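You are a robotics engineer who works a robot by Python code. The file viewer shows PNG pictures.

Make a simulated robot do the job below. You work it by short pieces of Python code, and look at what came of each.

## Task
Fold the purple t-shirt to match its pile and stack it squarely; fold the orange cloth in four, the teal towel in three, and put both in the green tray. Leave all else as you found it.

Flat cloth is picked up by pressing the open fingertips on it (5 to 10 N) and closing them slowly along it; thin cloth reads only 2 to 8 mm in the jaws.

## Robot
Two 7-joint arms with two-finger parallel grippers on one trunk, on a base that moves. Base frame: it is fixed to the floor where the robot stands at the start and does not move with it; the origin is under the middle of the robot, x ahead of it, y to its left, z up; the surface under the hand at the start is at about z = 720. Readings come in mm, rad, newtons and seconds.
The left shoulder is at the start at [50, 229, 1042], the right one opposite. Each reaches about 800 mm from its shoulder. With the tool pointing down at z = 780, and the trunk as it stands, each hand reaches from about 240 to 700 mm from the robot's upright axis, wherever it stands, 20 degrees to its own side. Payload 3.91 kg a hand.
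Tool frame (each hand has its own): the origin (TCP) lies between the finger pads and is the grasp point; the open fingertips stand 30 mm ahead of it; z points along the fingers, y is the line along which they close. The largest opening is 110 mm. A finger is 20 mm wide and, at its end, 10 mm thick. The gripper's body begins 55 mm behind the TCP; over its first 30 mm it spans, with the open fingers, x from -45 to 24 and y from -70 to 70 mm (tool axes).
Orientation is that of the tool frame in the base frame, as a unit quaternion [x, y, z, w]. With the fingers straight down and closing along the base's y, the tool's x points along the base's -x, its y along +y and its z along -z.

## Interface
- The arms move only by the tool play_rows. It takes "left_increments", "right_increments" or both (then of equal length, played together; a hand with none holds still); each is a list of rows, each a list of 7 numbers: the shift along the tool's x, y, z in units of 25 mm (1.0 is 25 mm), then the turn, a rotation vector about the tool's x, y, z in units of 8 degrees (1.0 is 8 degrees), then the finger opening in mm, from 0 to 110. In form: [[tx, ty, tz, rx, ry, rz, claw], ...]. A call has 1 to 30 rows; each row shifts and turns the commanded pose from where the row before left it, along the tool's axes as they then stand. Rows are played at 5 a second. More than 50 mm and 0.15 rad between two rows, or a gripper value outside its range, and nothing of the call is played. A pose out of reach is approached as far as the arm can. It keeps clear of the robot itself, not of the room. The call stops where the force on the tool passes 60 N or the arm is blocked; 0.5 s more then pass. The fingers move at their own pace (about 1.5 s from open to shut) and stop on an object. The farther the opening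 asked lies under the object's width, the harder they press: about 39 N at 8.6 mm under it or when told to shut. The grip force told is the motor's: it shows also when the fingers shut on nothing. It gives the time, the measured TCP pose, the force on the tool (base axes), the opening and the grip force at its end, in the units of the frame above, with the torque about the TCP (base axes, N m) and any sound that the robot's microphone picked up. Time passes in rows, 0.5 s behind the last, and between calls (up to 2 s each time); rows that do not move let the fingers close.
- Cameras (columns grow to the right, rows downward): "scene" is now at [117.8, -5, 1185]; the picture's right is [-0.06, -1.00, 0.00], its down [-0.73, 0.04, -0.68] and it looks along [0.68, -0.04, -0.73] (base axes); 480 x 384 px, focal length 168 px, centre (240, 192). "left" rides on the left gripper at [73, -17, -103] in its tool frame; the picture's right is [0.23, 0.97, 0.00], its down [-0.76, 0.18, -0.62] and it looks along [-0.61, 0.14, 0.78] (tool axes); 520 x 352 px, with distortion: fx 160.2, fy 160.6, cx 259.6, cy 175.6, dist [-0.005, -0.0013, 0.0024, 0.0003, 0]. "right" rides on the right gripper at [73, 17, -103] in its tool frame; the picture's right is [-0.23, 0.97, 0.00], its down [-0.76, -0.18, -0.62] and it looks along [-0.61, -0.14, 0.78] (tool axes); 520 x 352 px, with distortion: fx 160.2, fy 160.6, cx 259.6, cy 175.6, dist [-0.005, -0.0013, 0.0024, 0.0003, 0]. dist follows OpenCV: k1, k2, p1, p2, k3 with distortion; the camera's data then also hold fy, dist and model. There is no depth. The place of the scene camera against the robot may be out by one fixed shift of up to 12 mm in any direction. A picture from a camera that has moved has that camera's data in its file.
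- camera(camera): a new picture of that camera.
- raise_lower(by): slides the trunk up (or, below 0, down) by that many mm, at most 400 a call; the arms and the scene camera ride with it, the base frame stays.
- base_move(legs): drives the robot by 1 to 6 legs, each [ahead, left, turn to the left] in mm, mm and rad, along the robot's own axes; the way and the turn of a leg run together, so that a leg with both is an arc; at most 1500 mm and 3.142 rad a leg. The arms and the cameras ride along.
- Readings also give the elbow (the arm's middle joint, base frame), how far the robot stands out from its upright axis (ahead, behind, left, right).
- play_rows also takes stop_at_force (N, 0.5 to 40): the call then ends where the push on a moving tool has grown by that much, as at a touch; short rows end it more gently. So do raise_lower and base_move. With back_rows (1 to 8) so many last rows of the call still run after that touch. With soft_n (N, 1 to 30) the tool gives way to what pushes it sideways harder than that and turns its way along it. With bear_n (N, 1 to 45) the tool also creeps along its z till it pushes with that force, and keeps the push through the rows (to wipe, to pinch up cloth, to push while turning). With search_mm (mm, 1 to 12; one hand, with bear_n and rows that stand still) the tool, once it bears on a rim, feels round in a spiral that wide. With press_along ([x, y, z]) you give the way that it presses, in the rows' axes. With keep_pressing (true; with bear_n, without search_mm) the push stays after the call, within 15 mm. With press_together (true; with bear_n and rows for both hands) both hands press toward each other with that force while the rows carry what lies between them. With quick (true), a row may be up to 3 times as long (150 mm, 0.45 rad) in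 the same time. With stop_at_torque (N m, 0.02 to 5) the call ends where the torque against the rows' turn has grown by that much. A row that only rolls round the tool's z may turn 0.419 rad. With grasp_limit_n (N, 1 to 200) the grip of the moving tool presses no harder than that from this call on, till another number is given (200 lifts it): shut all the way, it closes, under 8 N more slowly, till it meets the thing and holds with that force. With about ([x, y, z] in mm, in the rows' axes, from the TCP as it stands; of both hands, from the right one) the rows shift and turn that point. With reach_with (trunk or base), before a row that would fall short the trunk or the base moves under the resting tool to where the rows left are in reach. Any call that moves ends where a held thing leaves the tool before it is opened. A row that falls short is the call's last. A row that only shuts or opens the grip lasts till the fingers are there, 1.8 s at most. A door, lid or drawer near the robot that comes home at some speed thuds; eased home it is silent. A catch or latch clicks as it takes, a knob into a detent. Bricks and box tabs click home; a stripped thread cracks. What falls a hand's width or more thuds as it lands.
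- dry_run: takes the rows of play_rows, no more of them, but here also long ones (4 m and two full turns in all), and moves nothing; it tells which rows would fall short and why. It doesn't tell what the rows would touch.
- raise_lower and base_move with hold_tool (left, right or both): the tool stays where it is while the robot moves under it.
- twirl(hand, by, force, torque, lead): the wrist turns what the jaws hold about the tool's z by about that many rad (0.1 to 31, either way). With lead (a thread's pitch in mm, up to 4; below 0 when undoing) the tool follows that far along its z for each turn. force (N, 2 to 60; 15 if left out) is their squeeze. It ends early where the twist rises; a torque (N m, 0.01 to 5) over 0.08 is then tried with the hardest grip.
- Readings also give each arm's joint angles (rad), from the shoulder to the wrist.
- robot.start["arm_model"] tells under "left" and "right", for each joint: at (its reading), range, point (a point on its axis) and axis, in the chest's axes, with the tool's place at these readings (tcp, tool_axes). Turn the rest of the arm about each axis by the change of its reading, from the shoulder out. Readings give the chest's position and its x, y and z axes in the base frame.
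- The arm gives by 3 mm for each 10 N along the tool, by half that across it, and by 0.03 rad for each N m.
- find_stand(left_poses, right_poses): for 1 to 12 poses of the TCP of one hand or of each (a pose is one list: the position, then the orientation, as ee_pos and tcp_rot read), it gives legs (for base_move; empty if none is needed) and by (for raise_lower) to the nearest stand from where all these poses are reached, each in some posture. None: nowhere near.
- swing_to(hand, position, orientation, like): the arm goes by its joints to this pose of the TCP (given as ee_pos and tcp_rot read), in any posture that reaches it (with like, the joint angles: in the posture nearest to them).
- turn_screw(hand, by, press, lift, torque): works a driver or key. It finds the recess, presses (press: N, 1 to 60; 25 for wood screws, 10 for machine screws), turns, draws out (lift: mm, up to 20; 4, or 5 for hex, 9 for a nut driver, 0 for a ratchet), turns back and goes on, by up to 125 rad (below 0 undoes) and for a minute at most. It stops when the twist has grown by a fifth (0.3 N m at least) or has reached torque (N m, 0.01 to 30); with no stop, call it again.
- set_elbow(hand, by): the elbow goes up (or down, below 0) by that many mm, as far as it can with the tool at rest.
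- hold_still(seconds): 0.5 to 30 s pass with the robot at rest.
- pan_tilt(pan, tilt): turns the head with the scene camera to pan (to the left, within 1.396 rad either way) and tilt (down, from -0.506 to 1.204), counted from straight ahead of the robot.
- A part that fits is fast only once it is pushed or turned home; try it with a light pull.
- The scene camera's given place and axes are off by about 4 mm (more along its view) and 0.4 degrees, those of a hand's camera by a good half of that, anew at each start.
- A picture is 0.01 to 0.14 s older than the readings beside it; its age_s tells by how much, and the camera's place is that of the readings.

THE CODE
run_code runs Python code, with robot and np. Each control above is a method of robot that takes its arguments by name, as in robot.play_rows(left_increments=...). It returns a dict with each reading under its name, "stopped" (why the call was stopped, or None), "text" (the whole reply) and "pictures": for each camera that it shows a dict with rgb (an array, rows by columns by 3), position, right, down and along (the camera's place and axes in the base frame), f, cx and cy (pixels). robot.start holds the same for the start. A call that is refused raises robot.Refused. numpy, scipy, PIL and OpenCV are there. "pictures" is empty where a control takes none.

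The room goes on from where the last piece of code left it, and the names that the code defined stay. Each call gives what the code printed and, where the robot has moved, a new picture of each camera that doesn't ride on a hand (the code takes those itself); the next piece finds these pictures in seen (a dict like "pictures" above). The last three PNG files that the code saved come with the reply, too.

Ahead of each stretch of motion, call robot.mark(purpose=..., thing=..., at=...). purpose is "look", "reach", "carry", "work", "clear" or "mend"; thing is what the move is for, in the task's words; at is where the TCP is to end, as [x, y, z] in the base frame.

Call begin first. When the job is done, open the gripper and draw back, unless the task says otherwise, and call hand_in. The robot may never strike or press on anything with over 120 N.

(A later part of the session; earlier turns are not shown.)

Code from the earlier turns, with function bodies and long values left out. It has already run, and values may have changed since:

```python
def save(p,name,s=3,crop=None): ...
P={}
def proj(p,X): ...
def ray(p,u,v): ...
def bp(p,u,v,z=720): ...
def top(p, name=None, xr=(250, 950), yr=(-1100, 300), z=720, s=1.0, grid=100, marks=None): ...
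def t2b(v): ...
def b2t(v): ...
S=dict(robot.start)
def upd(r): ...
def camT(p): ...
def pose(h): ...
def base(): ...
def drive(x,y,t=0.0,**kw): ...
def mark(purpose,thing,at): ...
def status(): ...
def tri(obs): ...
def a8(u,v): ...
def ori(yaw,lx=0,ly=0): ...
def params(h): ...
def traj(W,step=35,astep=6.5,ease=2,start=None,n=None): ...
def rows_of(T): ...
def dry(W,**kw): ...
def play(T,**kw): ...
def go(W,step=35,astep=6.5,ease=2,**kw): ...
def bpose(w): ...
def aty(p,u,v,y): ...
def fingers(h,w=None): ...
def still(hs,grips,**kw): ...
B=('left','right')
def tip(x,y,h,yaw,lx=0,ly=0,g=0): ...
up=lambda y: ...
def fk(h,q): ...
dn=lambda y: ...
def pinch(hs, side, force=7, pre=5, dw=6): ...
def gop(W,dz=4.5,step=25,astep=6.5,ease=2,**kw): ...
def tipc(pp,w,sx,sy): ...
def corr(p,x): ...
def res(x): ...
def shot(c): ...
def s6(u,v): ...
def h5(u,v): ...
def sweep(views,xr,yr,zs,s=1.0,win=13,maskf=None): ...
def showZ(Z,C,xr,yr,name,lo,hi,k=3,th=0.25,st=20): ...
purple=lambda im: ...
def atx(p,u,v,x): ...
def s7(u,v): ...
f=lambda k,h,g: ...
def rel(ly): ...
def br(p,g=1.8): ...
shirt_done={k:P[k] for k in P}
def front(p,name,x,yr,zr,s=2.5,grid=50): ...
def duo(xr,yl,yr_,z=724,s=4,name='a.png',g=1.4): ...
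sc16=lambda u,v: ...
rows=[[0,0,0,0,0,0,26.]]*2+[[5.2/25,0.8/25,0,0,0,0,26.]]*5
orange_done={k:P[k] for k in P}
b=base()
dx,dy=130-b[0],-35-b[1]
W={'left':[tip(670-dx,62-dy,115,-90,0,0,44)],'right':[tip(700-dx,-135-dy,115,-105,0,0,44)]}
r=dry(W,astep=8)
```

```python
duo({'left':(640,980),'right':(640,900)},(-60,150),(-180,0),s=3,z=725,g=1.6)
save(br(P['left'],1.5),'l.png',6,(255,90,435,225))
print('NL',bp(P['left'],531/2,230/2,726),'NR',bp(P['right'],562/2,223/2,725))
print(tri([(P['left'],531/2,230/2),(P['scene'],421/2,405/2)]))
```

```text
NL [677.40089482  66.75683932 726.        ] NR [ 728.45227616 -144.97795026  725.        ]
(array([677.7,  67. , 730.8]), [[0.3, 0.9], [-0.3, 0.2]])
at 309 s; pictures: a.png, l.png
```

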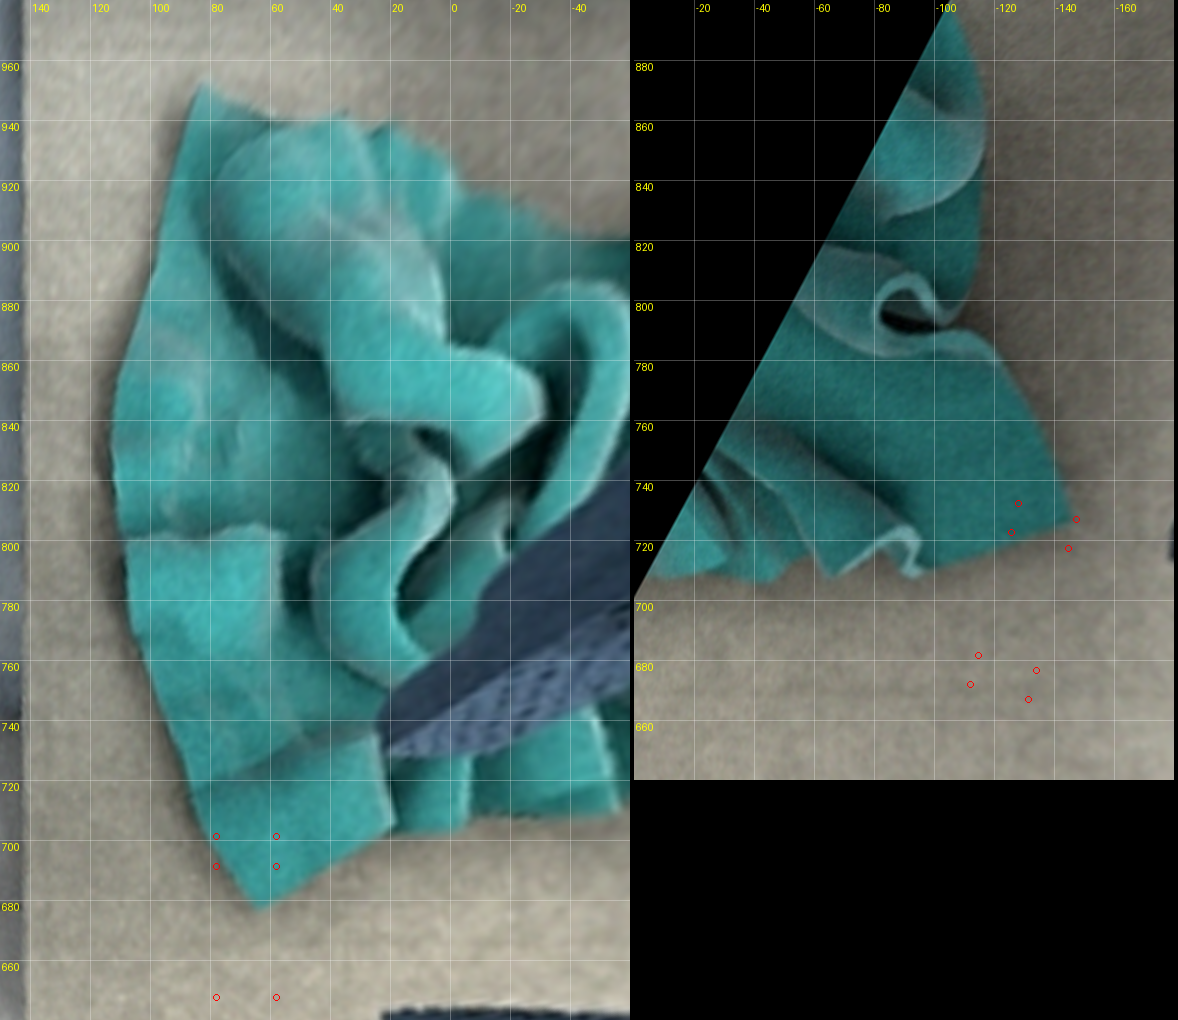

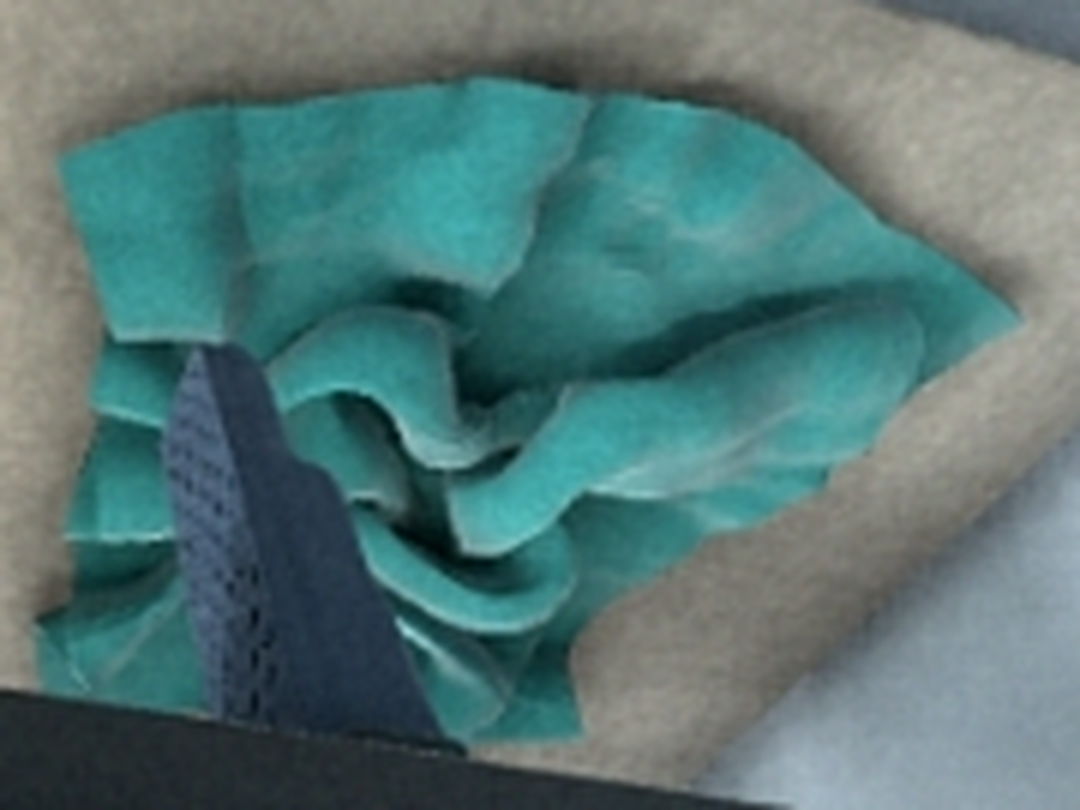

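```python
W={'left':[tip(697,56,45,-62,1.3,0.8,42),tip(698,55.5,11,-60,1.3,0.8,42)],'right':[tip(733,-123.5,45,-73,1.4,0.5,42),tip(734,-123.5,11,-71,1.4,0.5,42)]}
r=dry(W,step=28)
if 'every row' in r['text']:
    go(W,step=28); status()
shot('left'); shot('right')
duo({'left':(650,770),'right':(680,800)},(0,120),(-180,-60),s=4,z=725,g=1.6)
```

```text
rows 9 | every row is in reach
left [696.6  54.9 762.5] z [ 0.02  0.02 -1.  ] y [0.87 0.5  0.02] F [-0.1  0.   0.4] w 43.4 gf 0.1 q [ 1.37  0.23 -1.74  1.04  1.48 -1.28 -0.21]
right [ 733.5 -124.4  762.3] z [ 0.02  0.01 -1.  ] y [0.95 0.32 0.02] F [-0.  -0.2  0.1] w 42.2 gf 0.1 q [ 1.36  0.14 -1.74  0.77 -1.58  1.26 -1.25]
base [ 1.35194e+02 -3.28120e+01 -2.00000e-03] chest [138.1, -5.8, 1102.7] clock 311.6
at 312 s; pictures: scene, a.png
```

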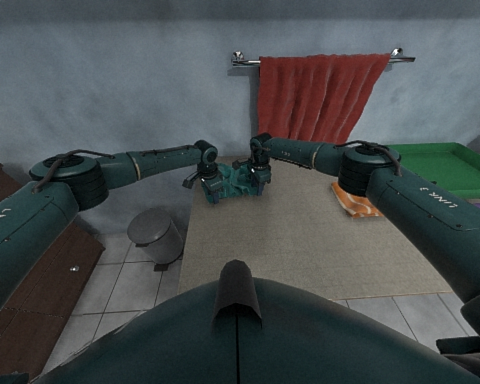

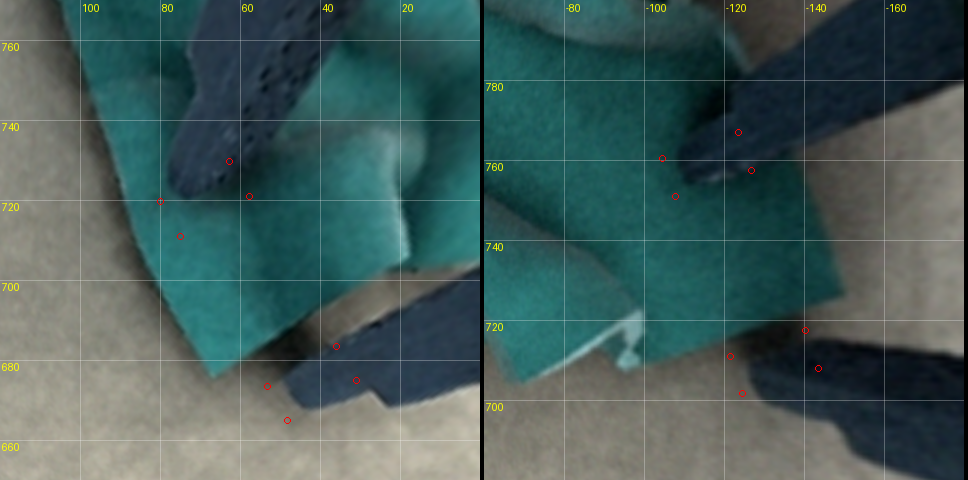

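```python
mark('work','teal towel',[620,70,1060])
pinch(B,+1,force=7,pre=5,dw=5); status()
shot('left'); shot('right')
save(br(P['left'],1.5),'l.png',4,(170,70,340,210)); save(br(P['right'],1.6),'r.png',4,(170,70,340,210))
print({k:v for k,v in S.items() if k not in ('pictures','text')}.keys())
```

```text
left [712.2  62.6 754.6] z [ 0.02  0.01 -1.  ] y [0.87 0.5  0.02] F [-3.6 -1.2  7.1] w 4.0 gf 12.2 q [ 1.34  0.2  -1.72  0.92  1.49 -1.27 -0.3 ]
right [ 750.7 -118.7  757.6] z [ 0.02  0.01 -1.  ] y [0.94 0.33 0.03] F [-3.4 -2.   6.9] w 4.9 gf 23.4 q [ 1.34  0.01 -1.72  0.51 -1.56  1.27 -1.39]
base [ 1.35194e+02 -3.28120e+01 -2.00000e-03] chest [136.7, -6.4, 1102.8] clock 314.8
dict_keys(['stopped', 'clock', 'left_ee_pos', 'left_tcp_rot', 'left_contact_force', 'left_wrist_torque', 'left_grip_width', 'left_grip_force', 'left_joint angles', 'left_elbow', 'right_ee_pos', 'right_tcp_rot', 'right_contact_force', 'right_wrist_torque', 'right_grip_width', 'right_grip_force', 'right_joint angles', 'right_elbow', 'trunk travel left (down, up)', 'robot x, y, heading', 'stands out', 'chest position', 'chest axes', 'head pan, tilt', 'arm_model', "left joints allow a turn about the tool's z of", "right joints allow a turn about the tool's z of", 'left_mean force', 'right_mean force'])
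at 315 s; pictures: scene, l.png, r.png
```

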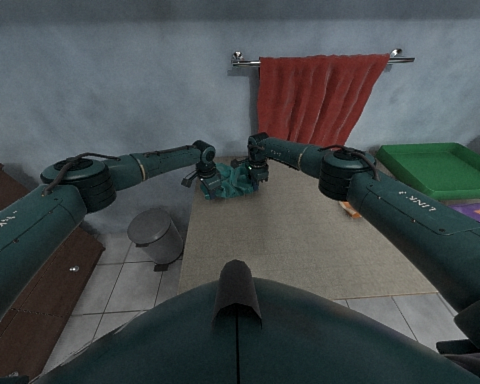

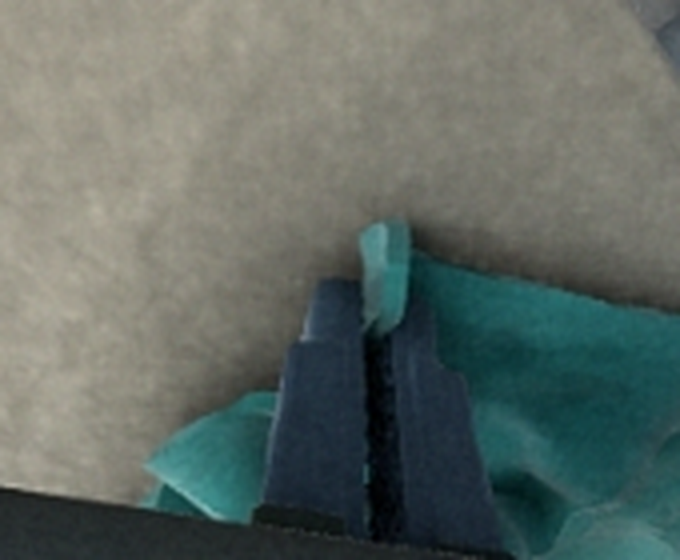

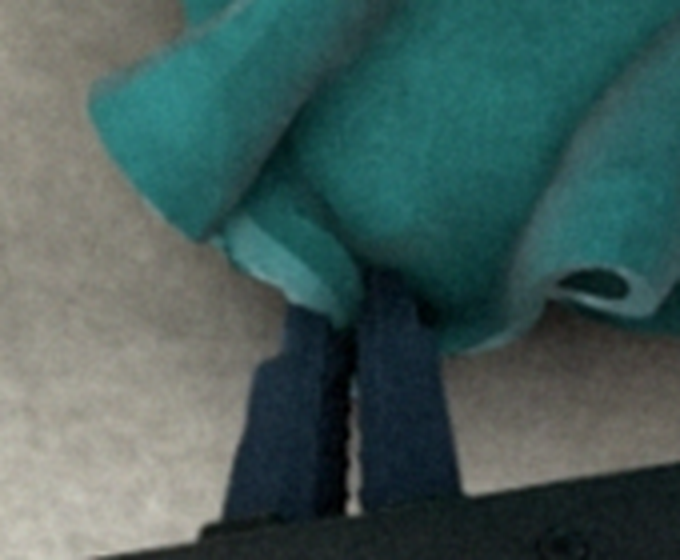

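```python
W={'left':[tip(705,60,60,-66,3,0),tip(680,52,180,-80,10,0),tip(640,50,325,-90,18,0)],
   'right':[tip(738,-128,60,-76,5,0),tip(695,-185,180,-85,12,0),tip(640,-235,325,-90,18,0)]}
r=dry(W,step=30)
if 'every row' in r['text']:
    gop(W,step=30); status()
shot('scene'); shot('left'); shot('right')
front(br(P['scene'],1.4),'a.png',640,(-320,140),(700,1100),s=2.2)
save(br(P['left'],1.3),'l.png',2); save(br(P['right'],1.3),'r.png',2)
```

```text
rows 15 | every row is in reach
left [ 631.8   50.7 1075.9] z [ 0.31  0.   -0.95] y [ 0.95 -0.    0.31] F [-0.2  0.1  0.1] w 3.5 gf 10.9 q [ 1.92  0.47 -1.53  1.65  1.6  -1.63 -0.39]
right [ 631.6 -232.8 1075.4] z [ 0.31 -0.   -0.95] y [ 0.95 -0.    0.31] F [-0.2  0.1 -0.4] w 4.2 gf 39.2 q [ 1.96  0.8  -1.59  1.77 -1.51  1.6  -0.6 ]
base [ 1.35194e+02 -3.28120e+01 -2.00000e-03] chest [138.7, -5.7, 1102.0] clock 319.0
at 319 s; pictures: scene, a.png, l.png, r.png
```

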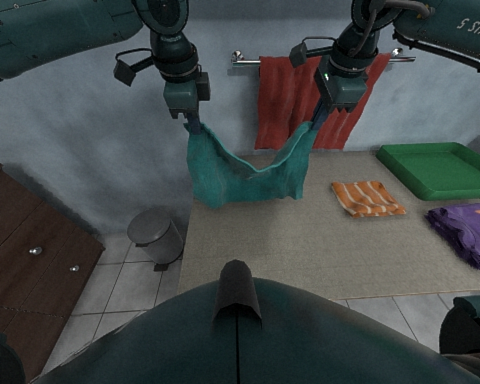

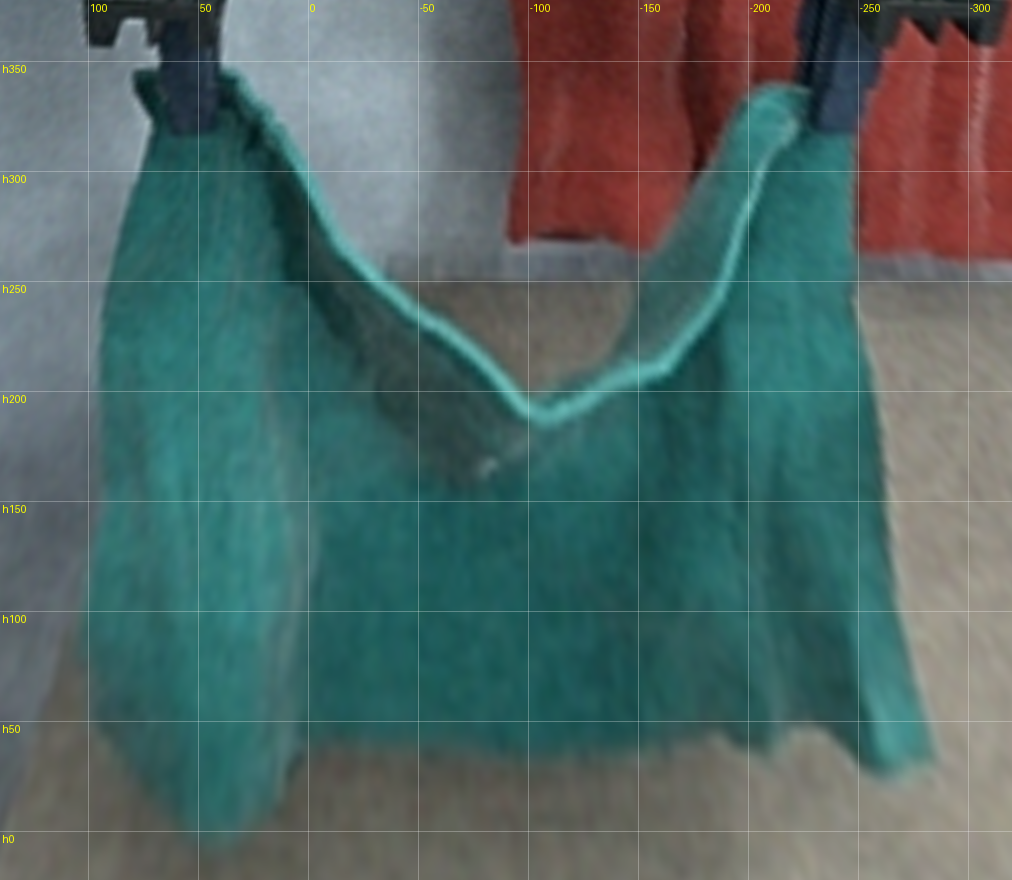

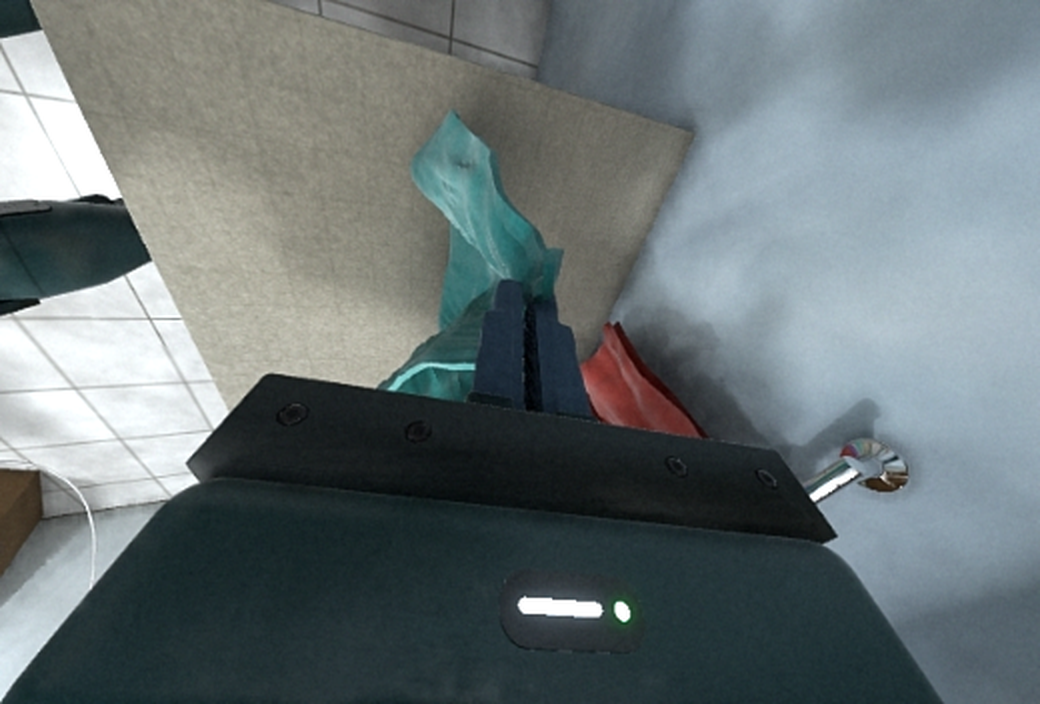

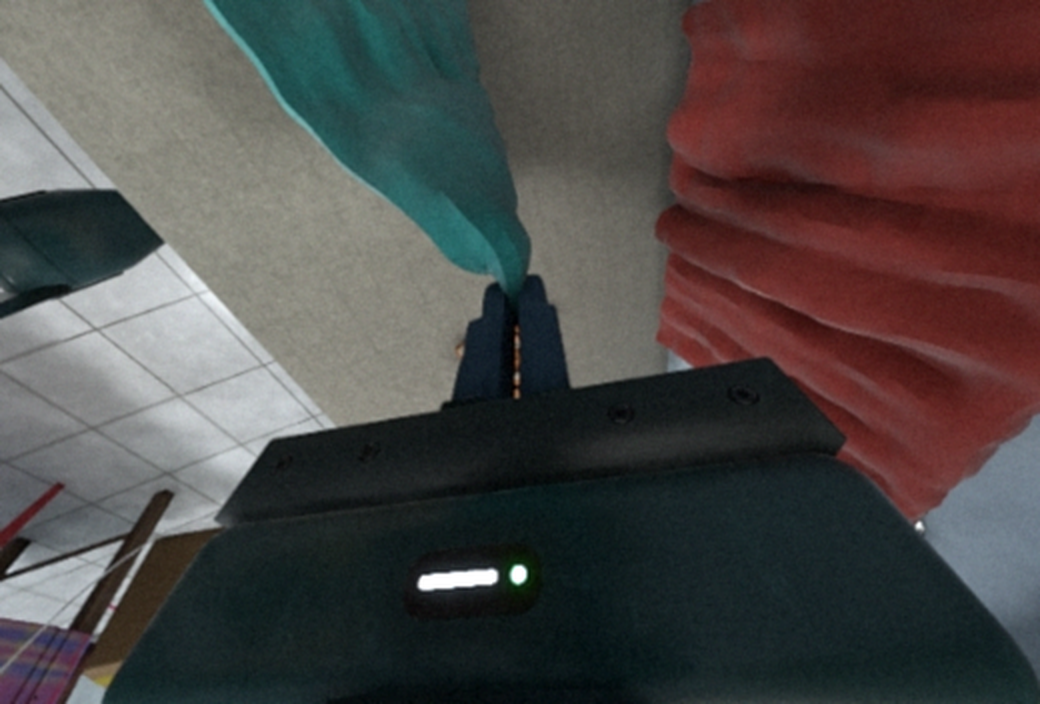

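```python
W={'left':[tip(660,60,335,-90,22,0)],'right':[tip(660,-315,335,-90,22,0)]}
go(W,step=22); status()
shot('scene'); shot('left'); shot('right')
front(br(P['scene'],1.4),'a.png',660,(-400,140),(700,1100),s=2)
save(br(P['left'],1.3),'l.png',2)
```

```text
left [ 648.6   59.2 1085.1] z [ 0.38  0.01 -0.93] y [0.93 0.   0.38] F [-0.1 -0.2  0. ] w 3.5 gf 10.3 q [ 1.93  0.48 -1.53  1.64  1.54 -1.61 -0.42]
right [ 648.7 -315.8 1084.4] z [ 0.37  0.   -0.93] y [0.93 0.   0.37] F [-0.3  0.1 -0.7] w 4.2 gf 39.6 q [ 1.95  0.98 -1.57  1.73 -1.57  1.57 -0.83]
base [ 1.35194e+02 -3.28120e+01 -2.00000e-03] chest [138.6, -5.7, 1102.0] clock 323.2
at 324 s; pictures: scene, a.png, l.png
```

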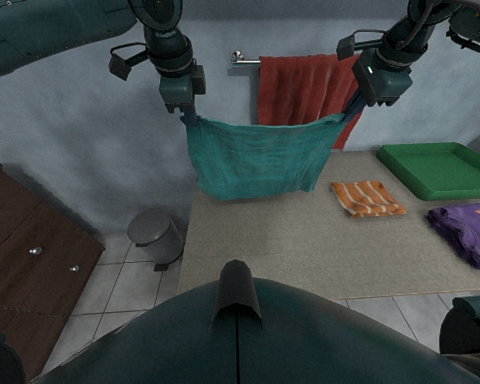

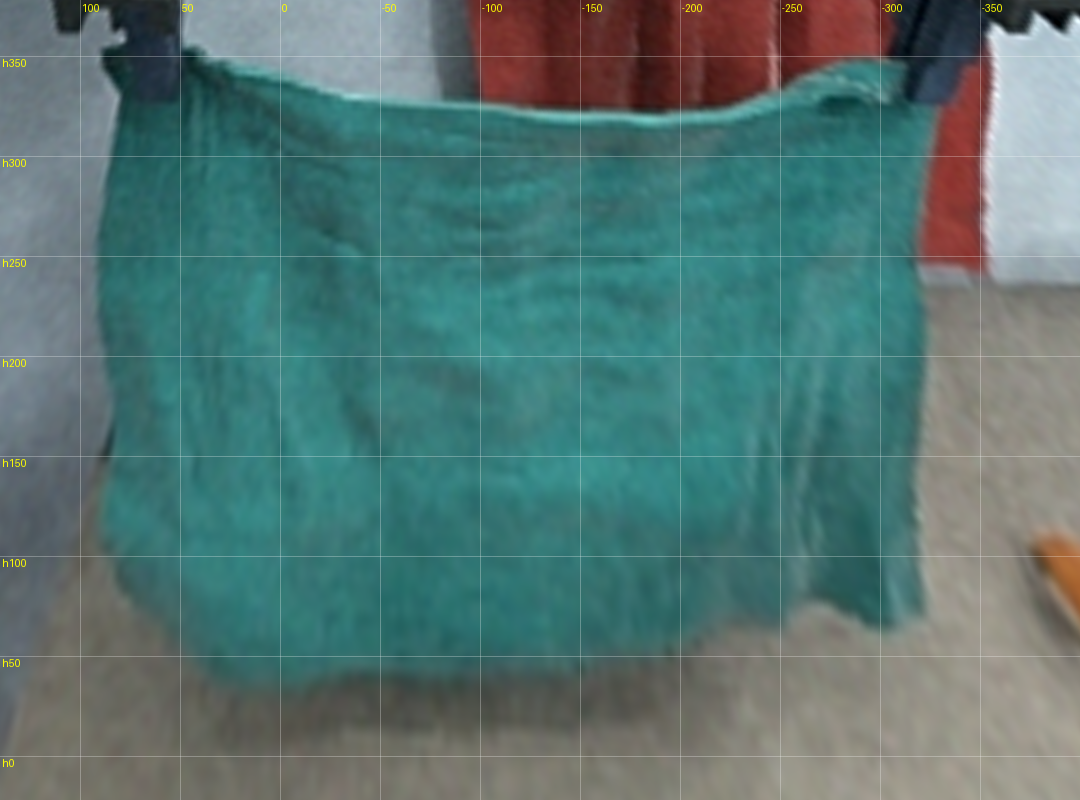

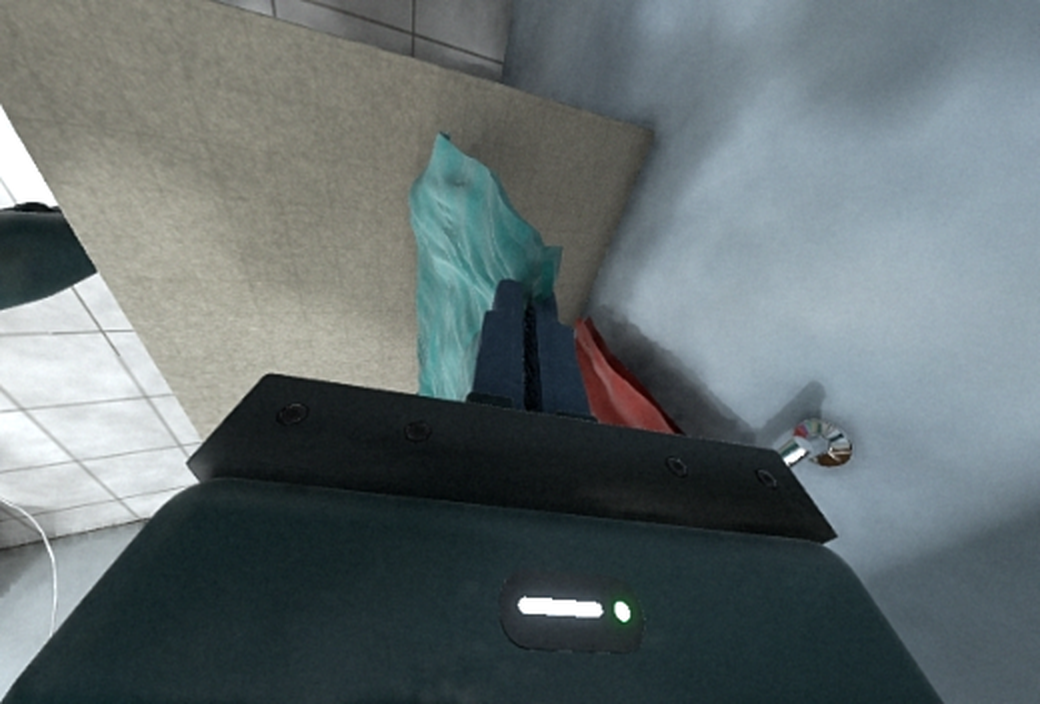

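```python
top(br(shirt_done['scene'],1.5),'a.png',xr=(580,1020),yr=(-1240,-700),z=781,s=1.8,grid=50)
top(br(orange_done['scene'],1.5),'b.png',xr=(580,1020),yr=(-1240,-700),z=781,s=1.8,grid=50)
top(br(shirt_done['left'],1.5),'t.png',xr=(580,1020),yr=(-1240,-700),z=781,s=1.8,grid=50)
```

```text
at 324 s; pictures: a.png, b.png, t.png
```

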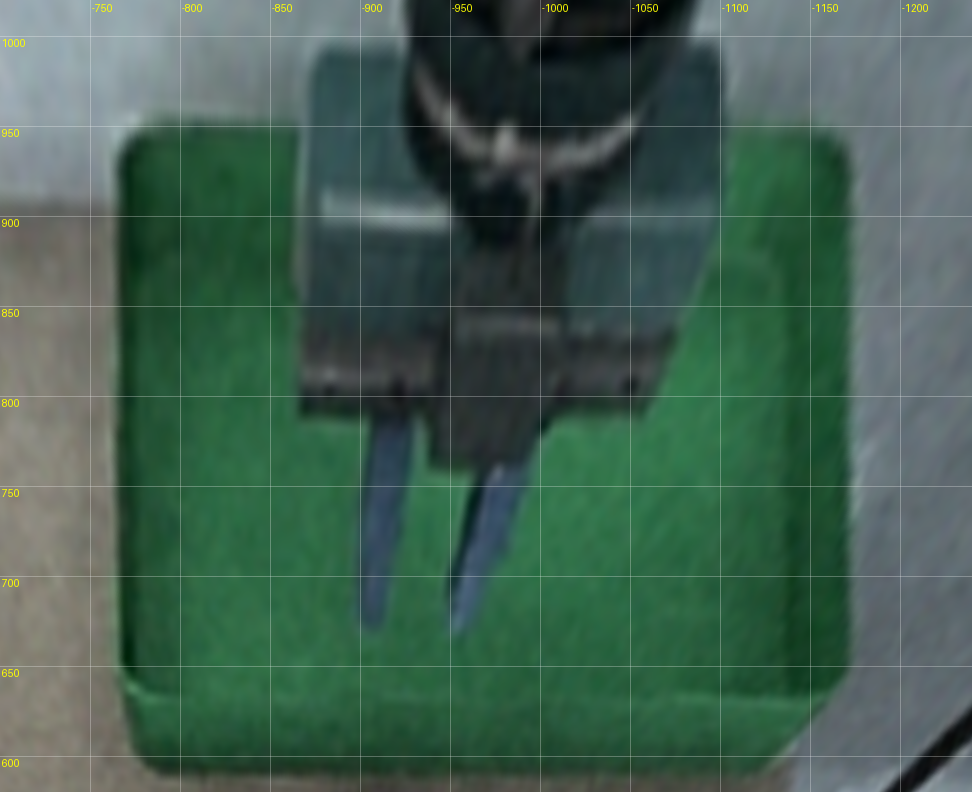

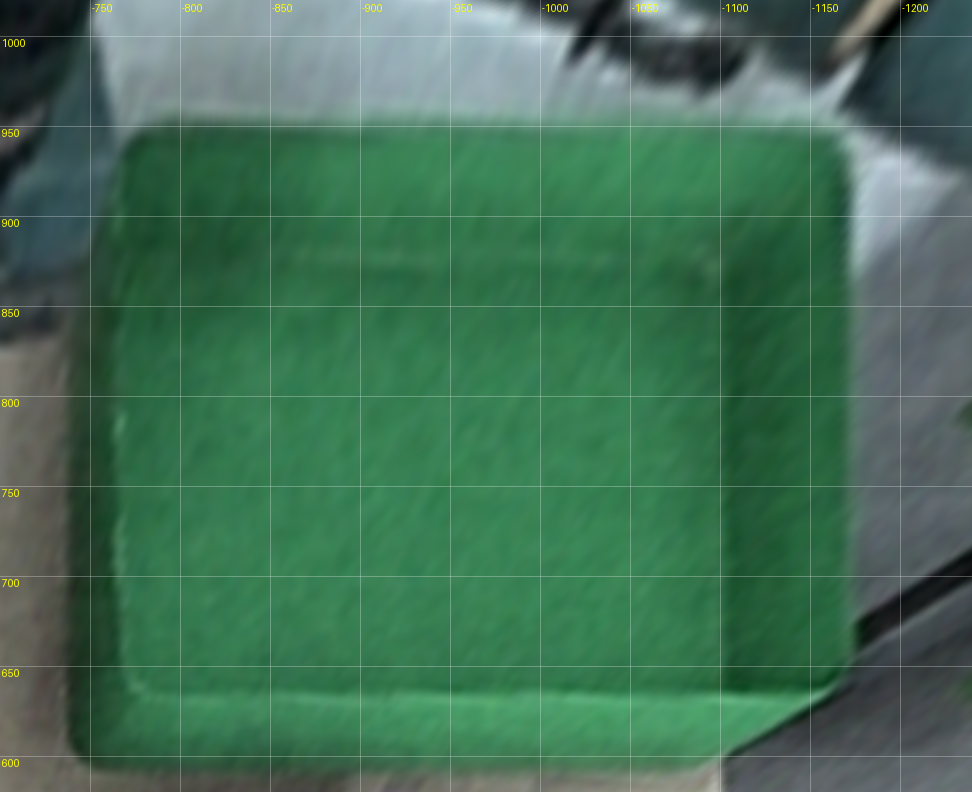

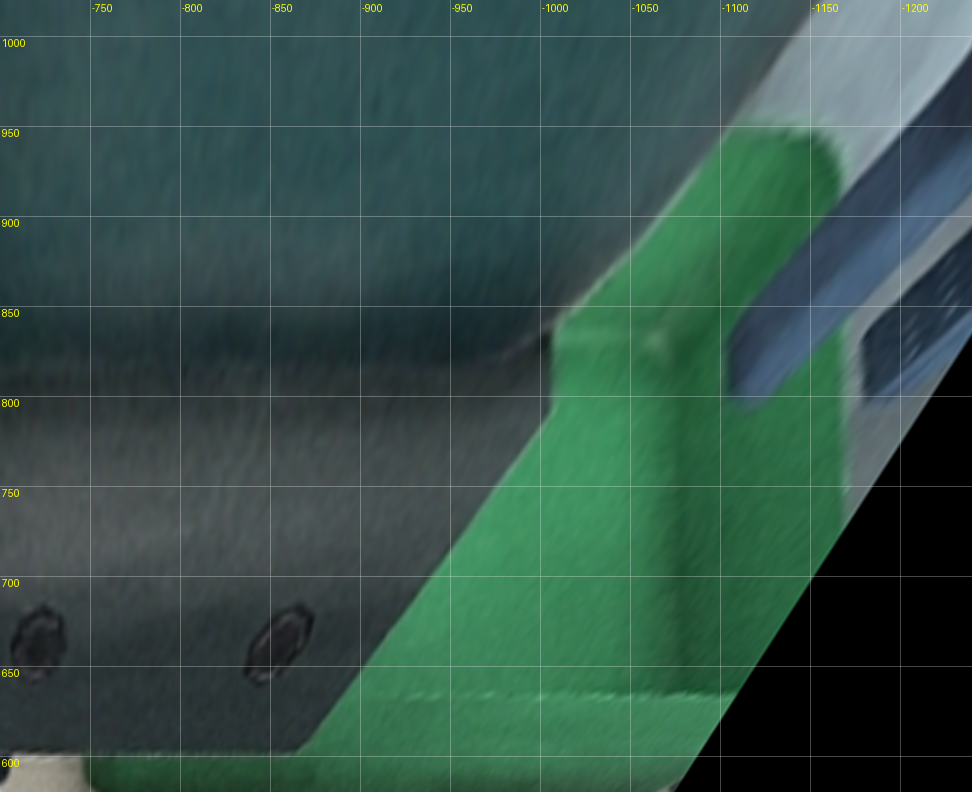

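```python
path=[(735,325,32),(722,280,32),(672,238,30),(610,182,26),(540,118,20),(475,55,13),(434,13,8)]
W={'left':[tip(x,58,h,-90,l,0) for x,h,l in path],'right':[tip(x,-324,h,-90,l,0) for x,h,l in path]}
r=dry(W,step=28)
if 'every row' in r['text']:
    go(W,step=28); status()
shot('scene'); shot('left'); shot('right')
top(br(P['scene'],1.4),'t.png',xr=(340,780),yr=(-420,140),z=726,s=2,grid=50)
save(br(P['left'],1.3),'l.png',2); save(br(P['right'],1.3),'r.png',2)
```

```text
rows 20 | every row is in reach
left [428.9  58.  764.6] z [ 0.14 -0.   -0.99] y [ 0.99 -0.    0.14] F [ 0.1 -0.2  0.5] w 3.5 gf 10.1 q [ 1.34  0.55 -1.94  2.25  0.96 -1.36  0.26]
right [ 429.3 -323.8  764.7] z [ 0.14  0.   -0.99] y [ 0.99 -0.    0.14] F [ 0.3 -0.3 -0.4] w 4.0 gf 39.0 q [ 1.36  1.36 -1.99  2.35 -2.21  1.11 -0.41]
base [ 1.35194e+02 -3.28120e+01 -2.00000e-03] chest [138.3, -5.8, 1103.1] clock 329.2
at 329 s; pictures: scene, t.png, l.png, r.png
```

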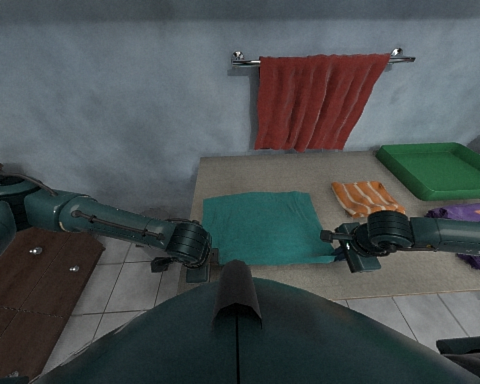

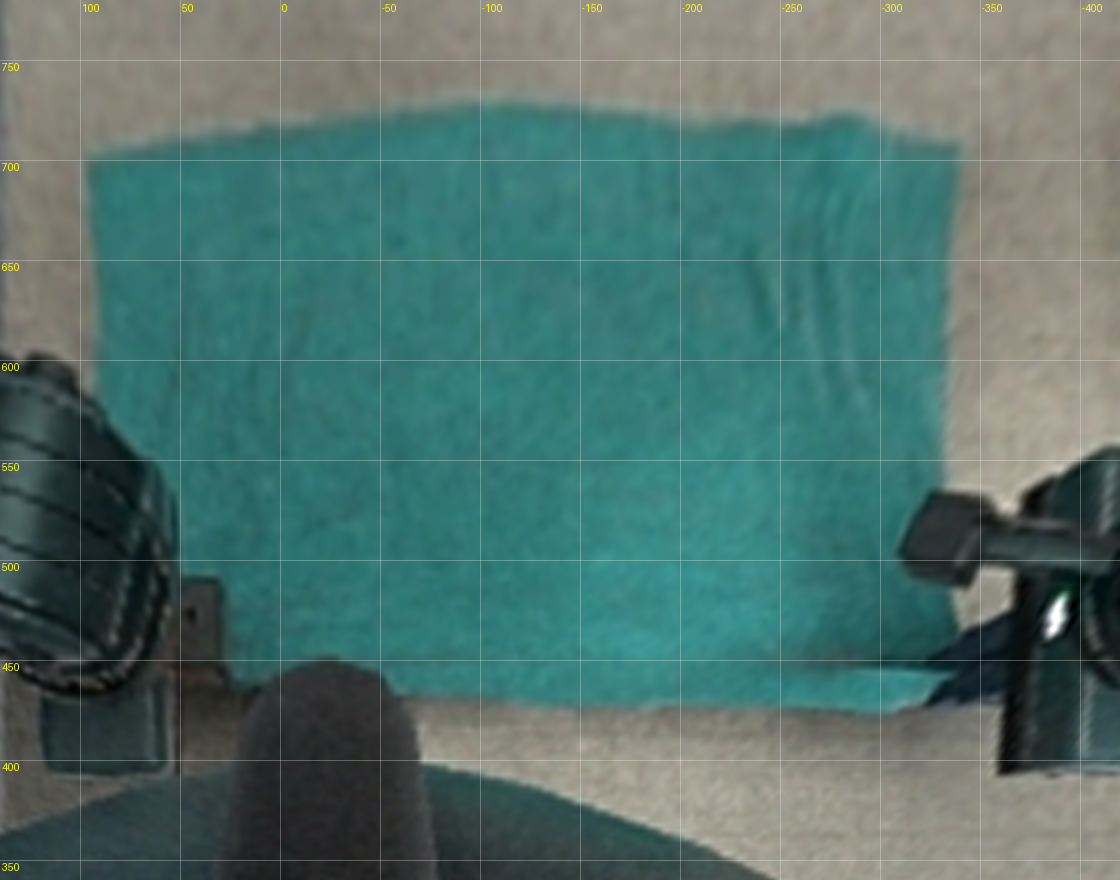

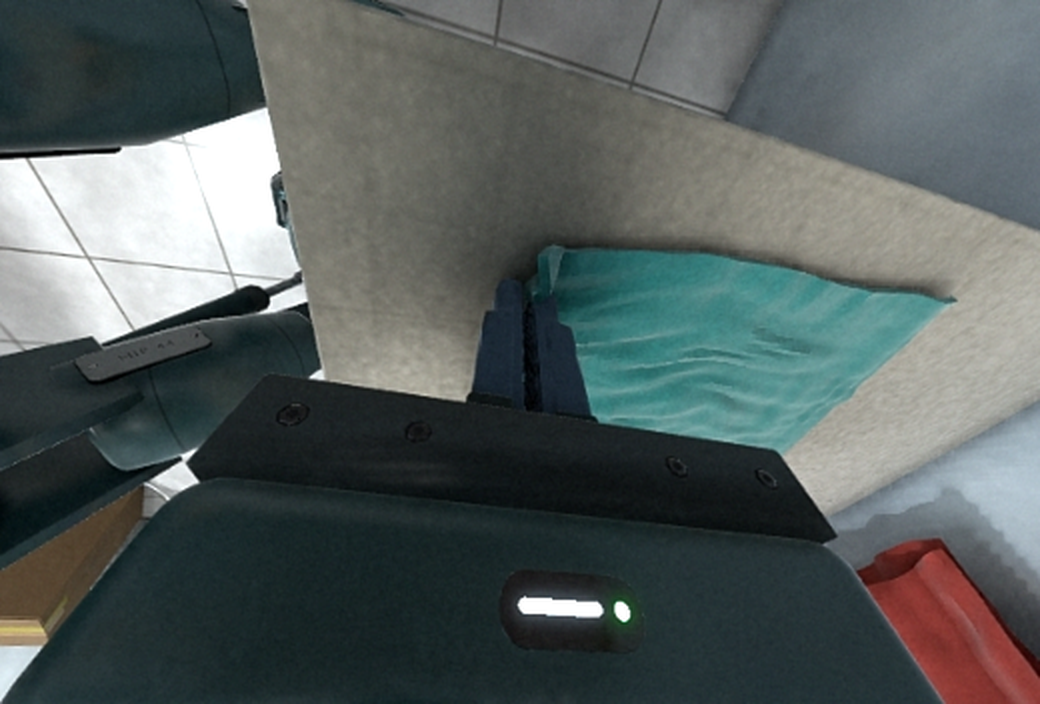

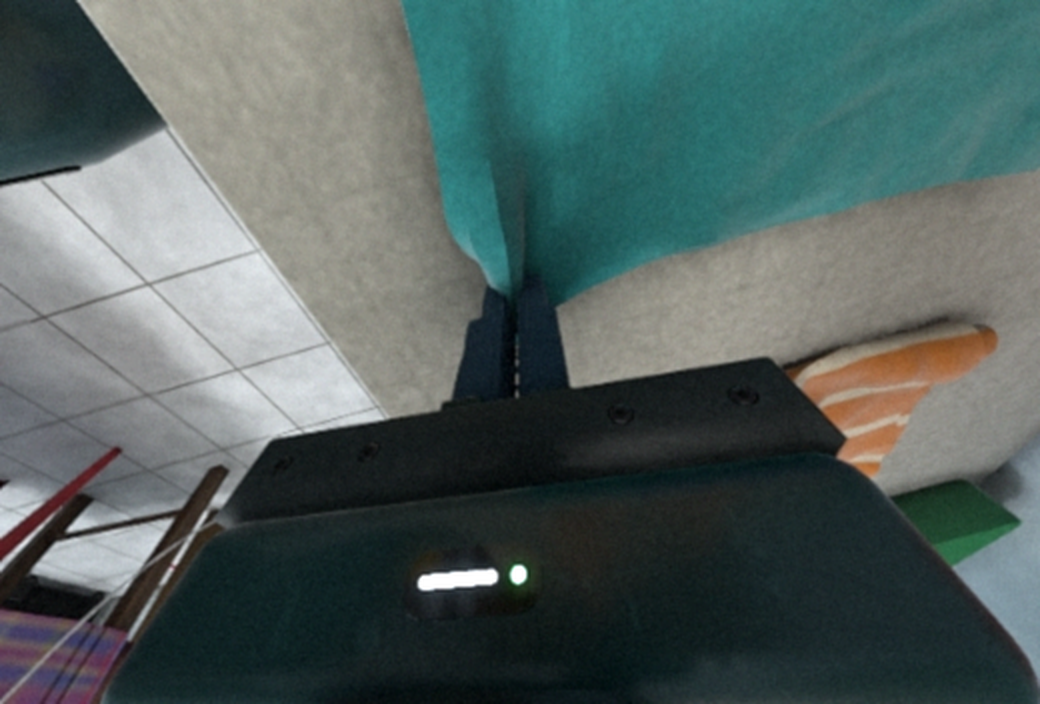

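```python
mark('clear','teal towel',[405,58,800])
W1={'left':[tip(424,58,11,-90,4,0,24)],'right':[tip(420,-324,11,-90,4,0,32)]}
W2={'left':[tip(406,58,9,-90,-2,0,24),tip(390,58,9,-90,-6,0,24),tip(392,56,35,-90,-6,0,24)],
    'right':[tip(420,-324,20,-90,3,0,32),tip(422,-324,35,-90,2,0,32),tip(440,-324,60,-92,0,0,32)]}
W3={'left':[tip(430,-40,80,-65,0,0,36),tip(432,-220,80,-20,0,0,44),tip(432,-312,55,0,0,0,44)],
    'right':[tip(540,-322,80,-125,0,0,40),tip(640,-320,75,-165,0,0,44),tip(678,-318,55,-180,0,0,44)]}
r=dry({h:W1[h]+W2[h]+W3[h] for h in B},astep=8)
if 'every row' in r['text']:
    go(W1,step=4,ease=1); go(W2,step=14,ease=1)
    mark('reach','teal towel',[432,-312,760])
    go(W3,astep=8); status()
shot('scene'); shot('left'); shot('right')
top(br(P['scene'],1.4),'t.png',xr=(340,780),yr=(-420,140),z=726,s=2,grid=50)
duo({'left':(380,520),'right':(620,760)},(-380,-240),(-380,-240),s=3.6,z=726,g=1.6)
save(br(P['left'],1.3),'l.png',2)
```

```text
rows 19 | left hand would fall short: row 16, 17, 18, 19 (row 16: joint 2 at its end (1 is at the shoulder); short by 7.0 mm and 0.017 rad; no clear posture reaches the last pose from here; it does with the base 0.0 mm ahead and -100.0 to the left; with reach_with the robot looks for a place from which the rows are in reach)
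at 329 s; pictures: scene, t.png, a.png, l.png
```

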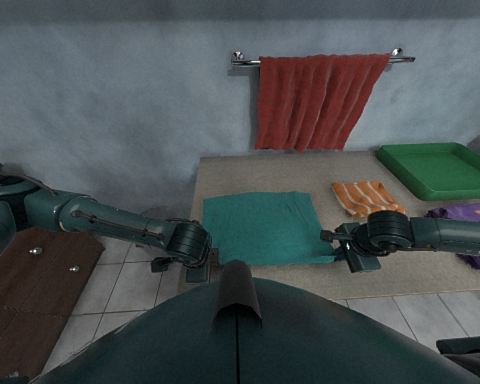

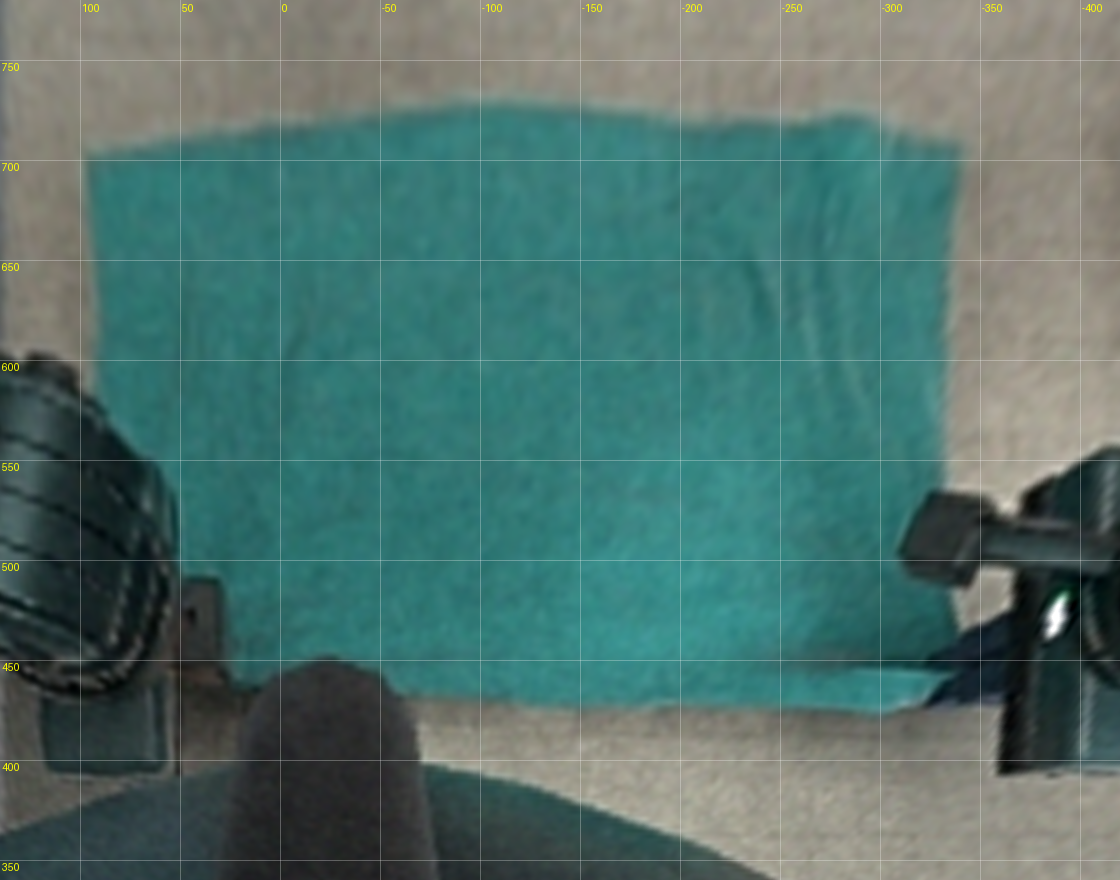

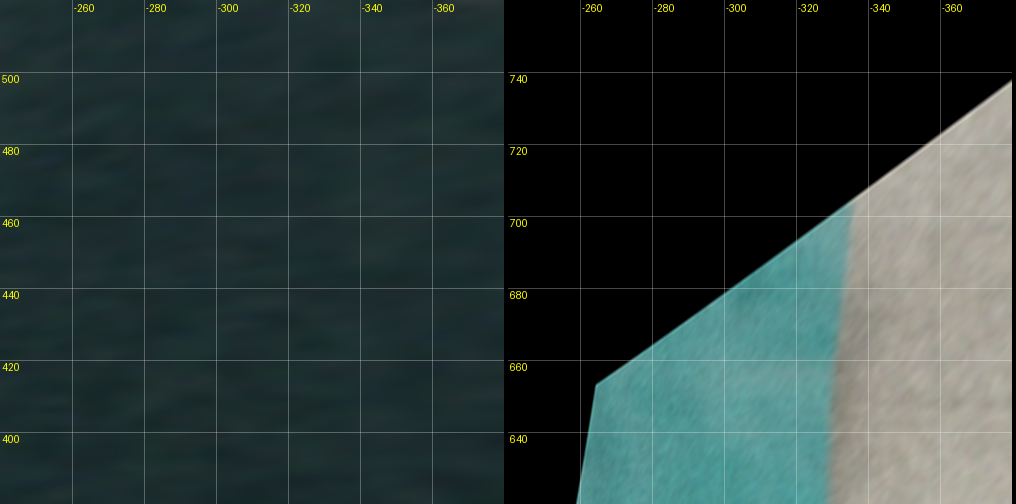

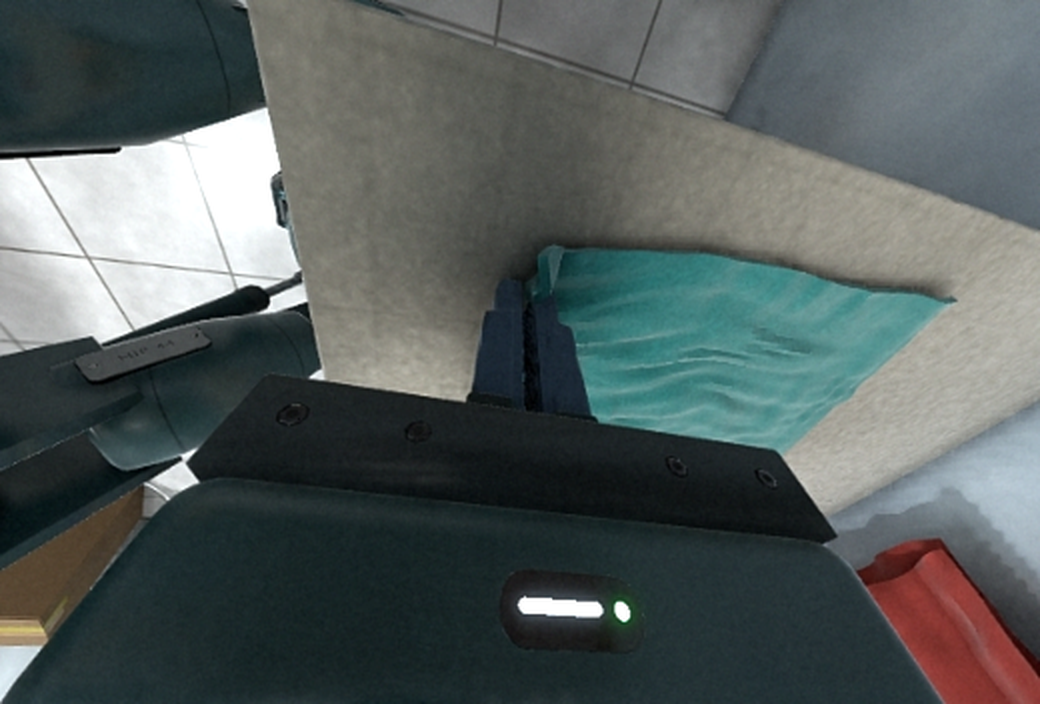

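```python
W3={'left':[tip(415,62,60,-60,0,0,36),tip(428,68,50,0,0,0,44)],
    'right':[tip(580,-140,85,-135,0,0,40),tip(668,74,50,-180,2,0,44)]}
W4={'left':[tip(428,68,6,0,0,-1.5,44)],'right':[tip(670,79,6,-180,2,-1.5,44)]}
r=dry({h:W1[h]+W2[h]+W3[h]+W4[h] for h in B},astep=8)
```

```text
rows 26 | right hand would fall short: row 26 (row 26: joint 2 at its end (1 is at the shoulder); short by 5.0 mm and 0.0 rad; the last pose is in reach with the trunk moved by -50.0 mm; with reach_with the robot looks for a place from which the rows are in reach)
at 329 s; pictures: scene
```

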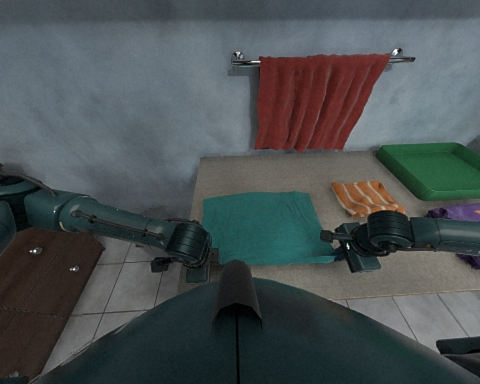

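```python
for x,l in ((662,3),(658,3),(655,4),(650,4)):
    W3={'left':[tip(415,62,60,-60,0,0,36),tip(428,68,50,0,0,0,44)],
        'right':[tip(575,-140,85,-135,0,0,40),tip(x,74,50,-180,l,0,44)]}
    W4={'left':[tip(428,68,0,0,0,-1.5,44)],'right':[tip(x,79,0,-180,l,-1.5,44)]}
    print(x,l); r=dry({h:W1[h]+W2[h]+W3[h]+W4[h] for h in B},astep=8)
    if 'every row' in r['text']: break
```

```text
662 3
rows 26 | every row is in reach
at 329 s; pictures: scene
```

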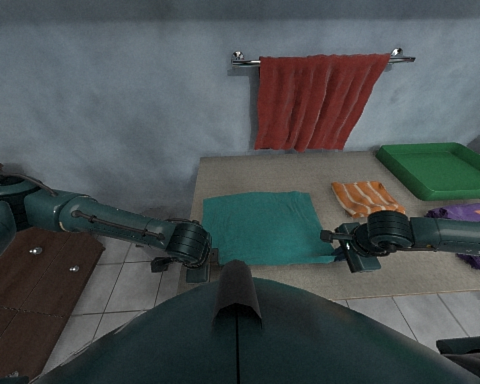

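```python
mark('clear','teal towel',[392,56,790])
go(W1,step=4,ease=1); go(W2,step=14,ease=1)
mark('reach','teal towel',[662,78,760])
go(W3,astep=8,step=40); status()
shot('scene'); shot('left'); shot('right')
top(br(P['scene'],1.4),'t.png',xr=(340,780),yr=(-420,140),z=726,s=2,grid=50)
duo({'left':(370,510),'right':(610,750)},(0,140),(0,140),s=3.6,z=726,g=1.6)
save(br(P['left'],1.3),'l.png',2)
```

```text
left [428.5  67.3 802.1] z [ 0. -0. -1.] y [-0.  1. -0.] F [-0.1  0.1  0.6] w 43.6 gf 0.1 q [ 1.27  0.64 -1.7   2.26  1.19 -1.49  1.66]
right [660.5  74.6 802.8] z [ 0.05 -0.   -1.  ] y [-0. -1.  0.] F [-0.3 -0.5 -0.3] w 42.2 gf 0.2 q [ 1.4  -0.26 -1.7   0.73 -1.66  1.36  1.01]
base [ 1.35194e+02 -3.28120e+01 -2.00000e-03] chest [138.3, -5.7, 1103.2] clock 336.1
at 336 s; pictures: scene, t.png, a.png, l.png
```

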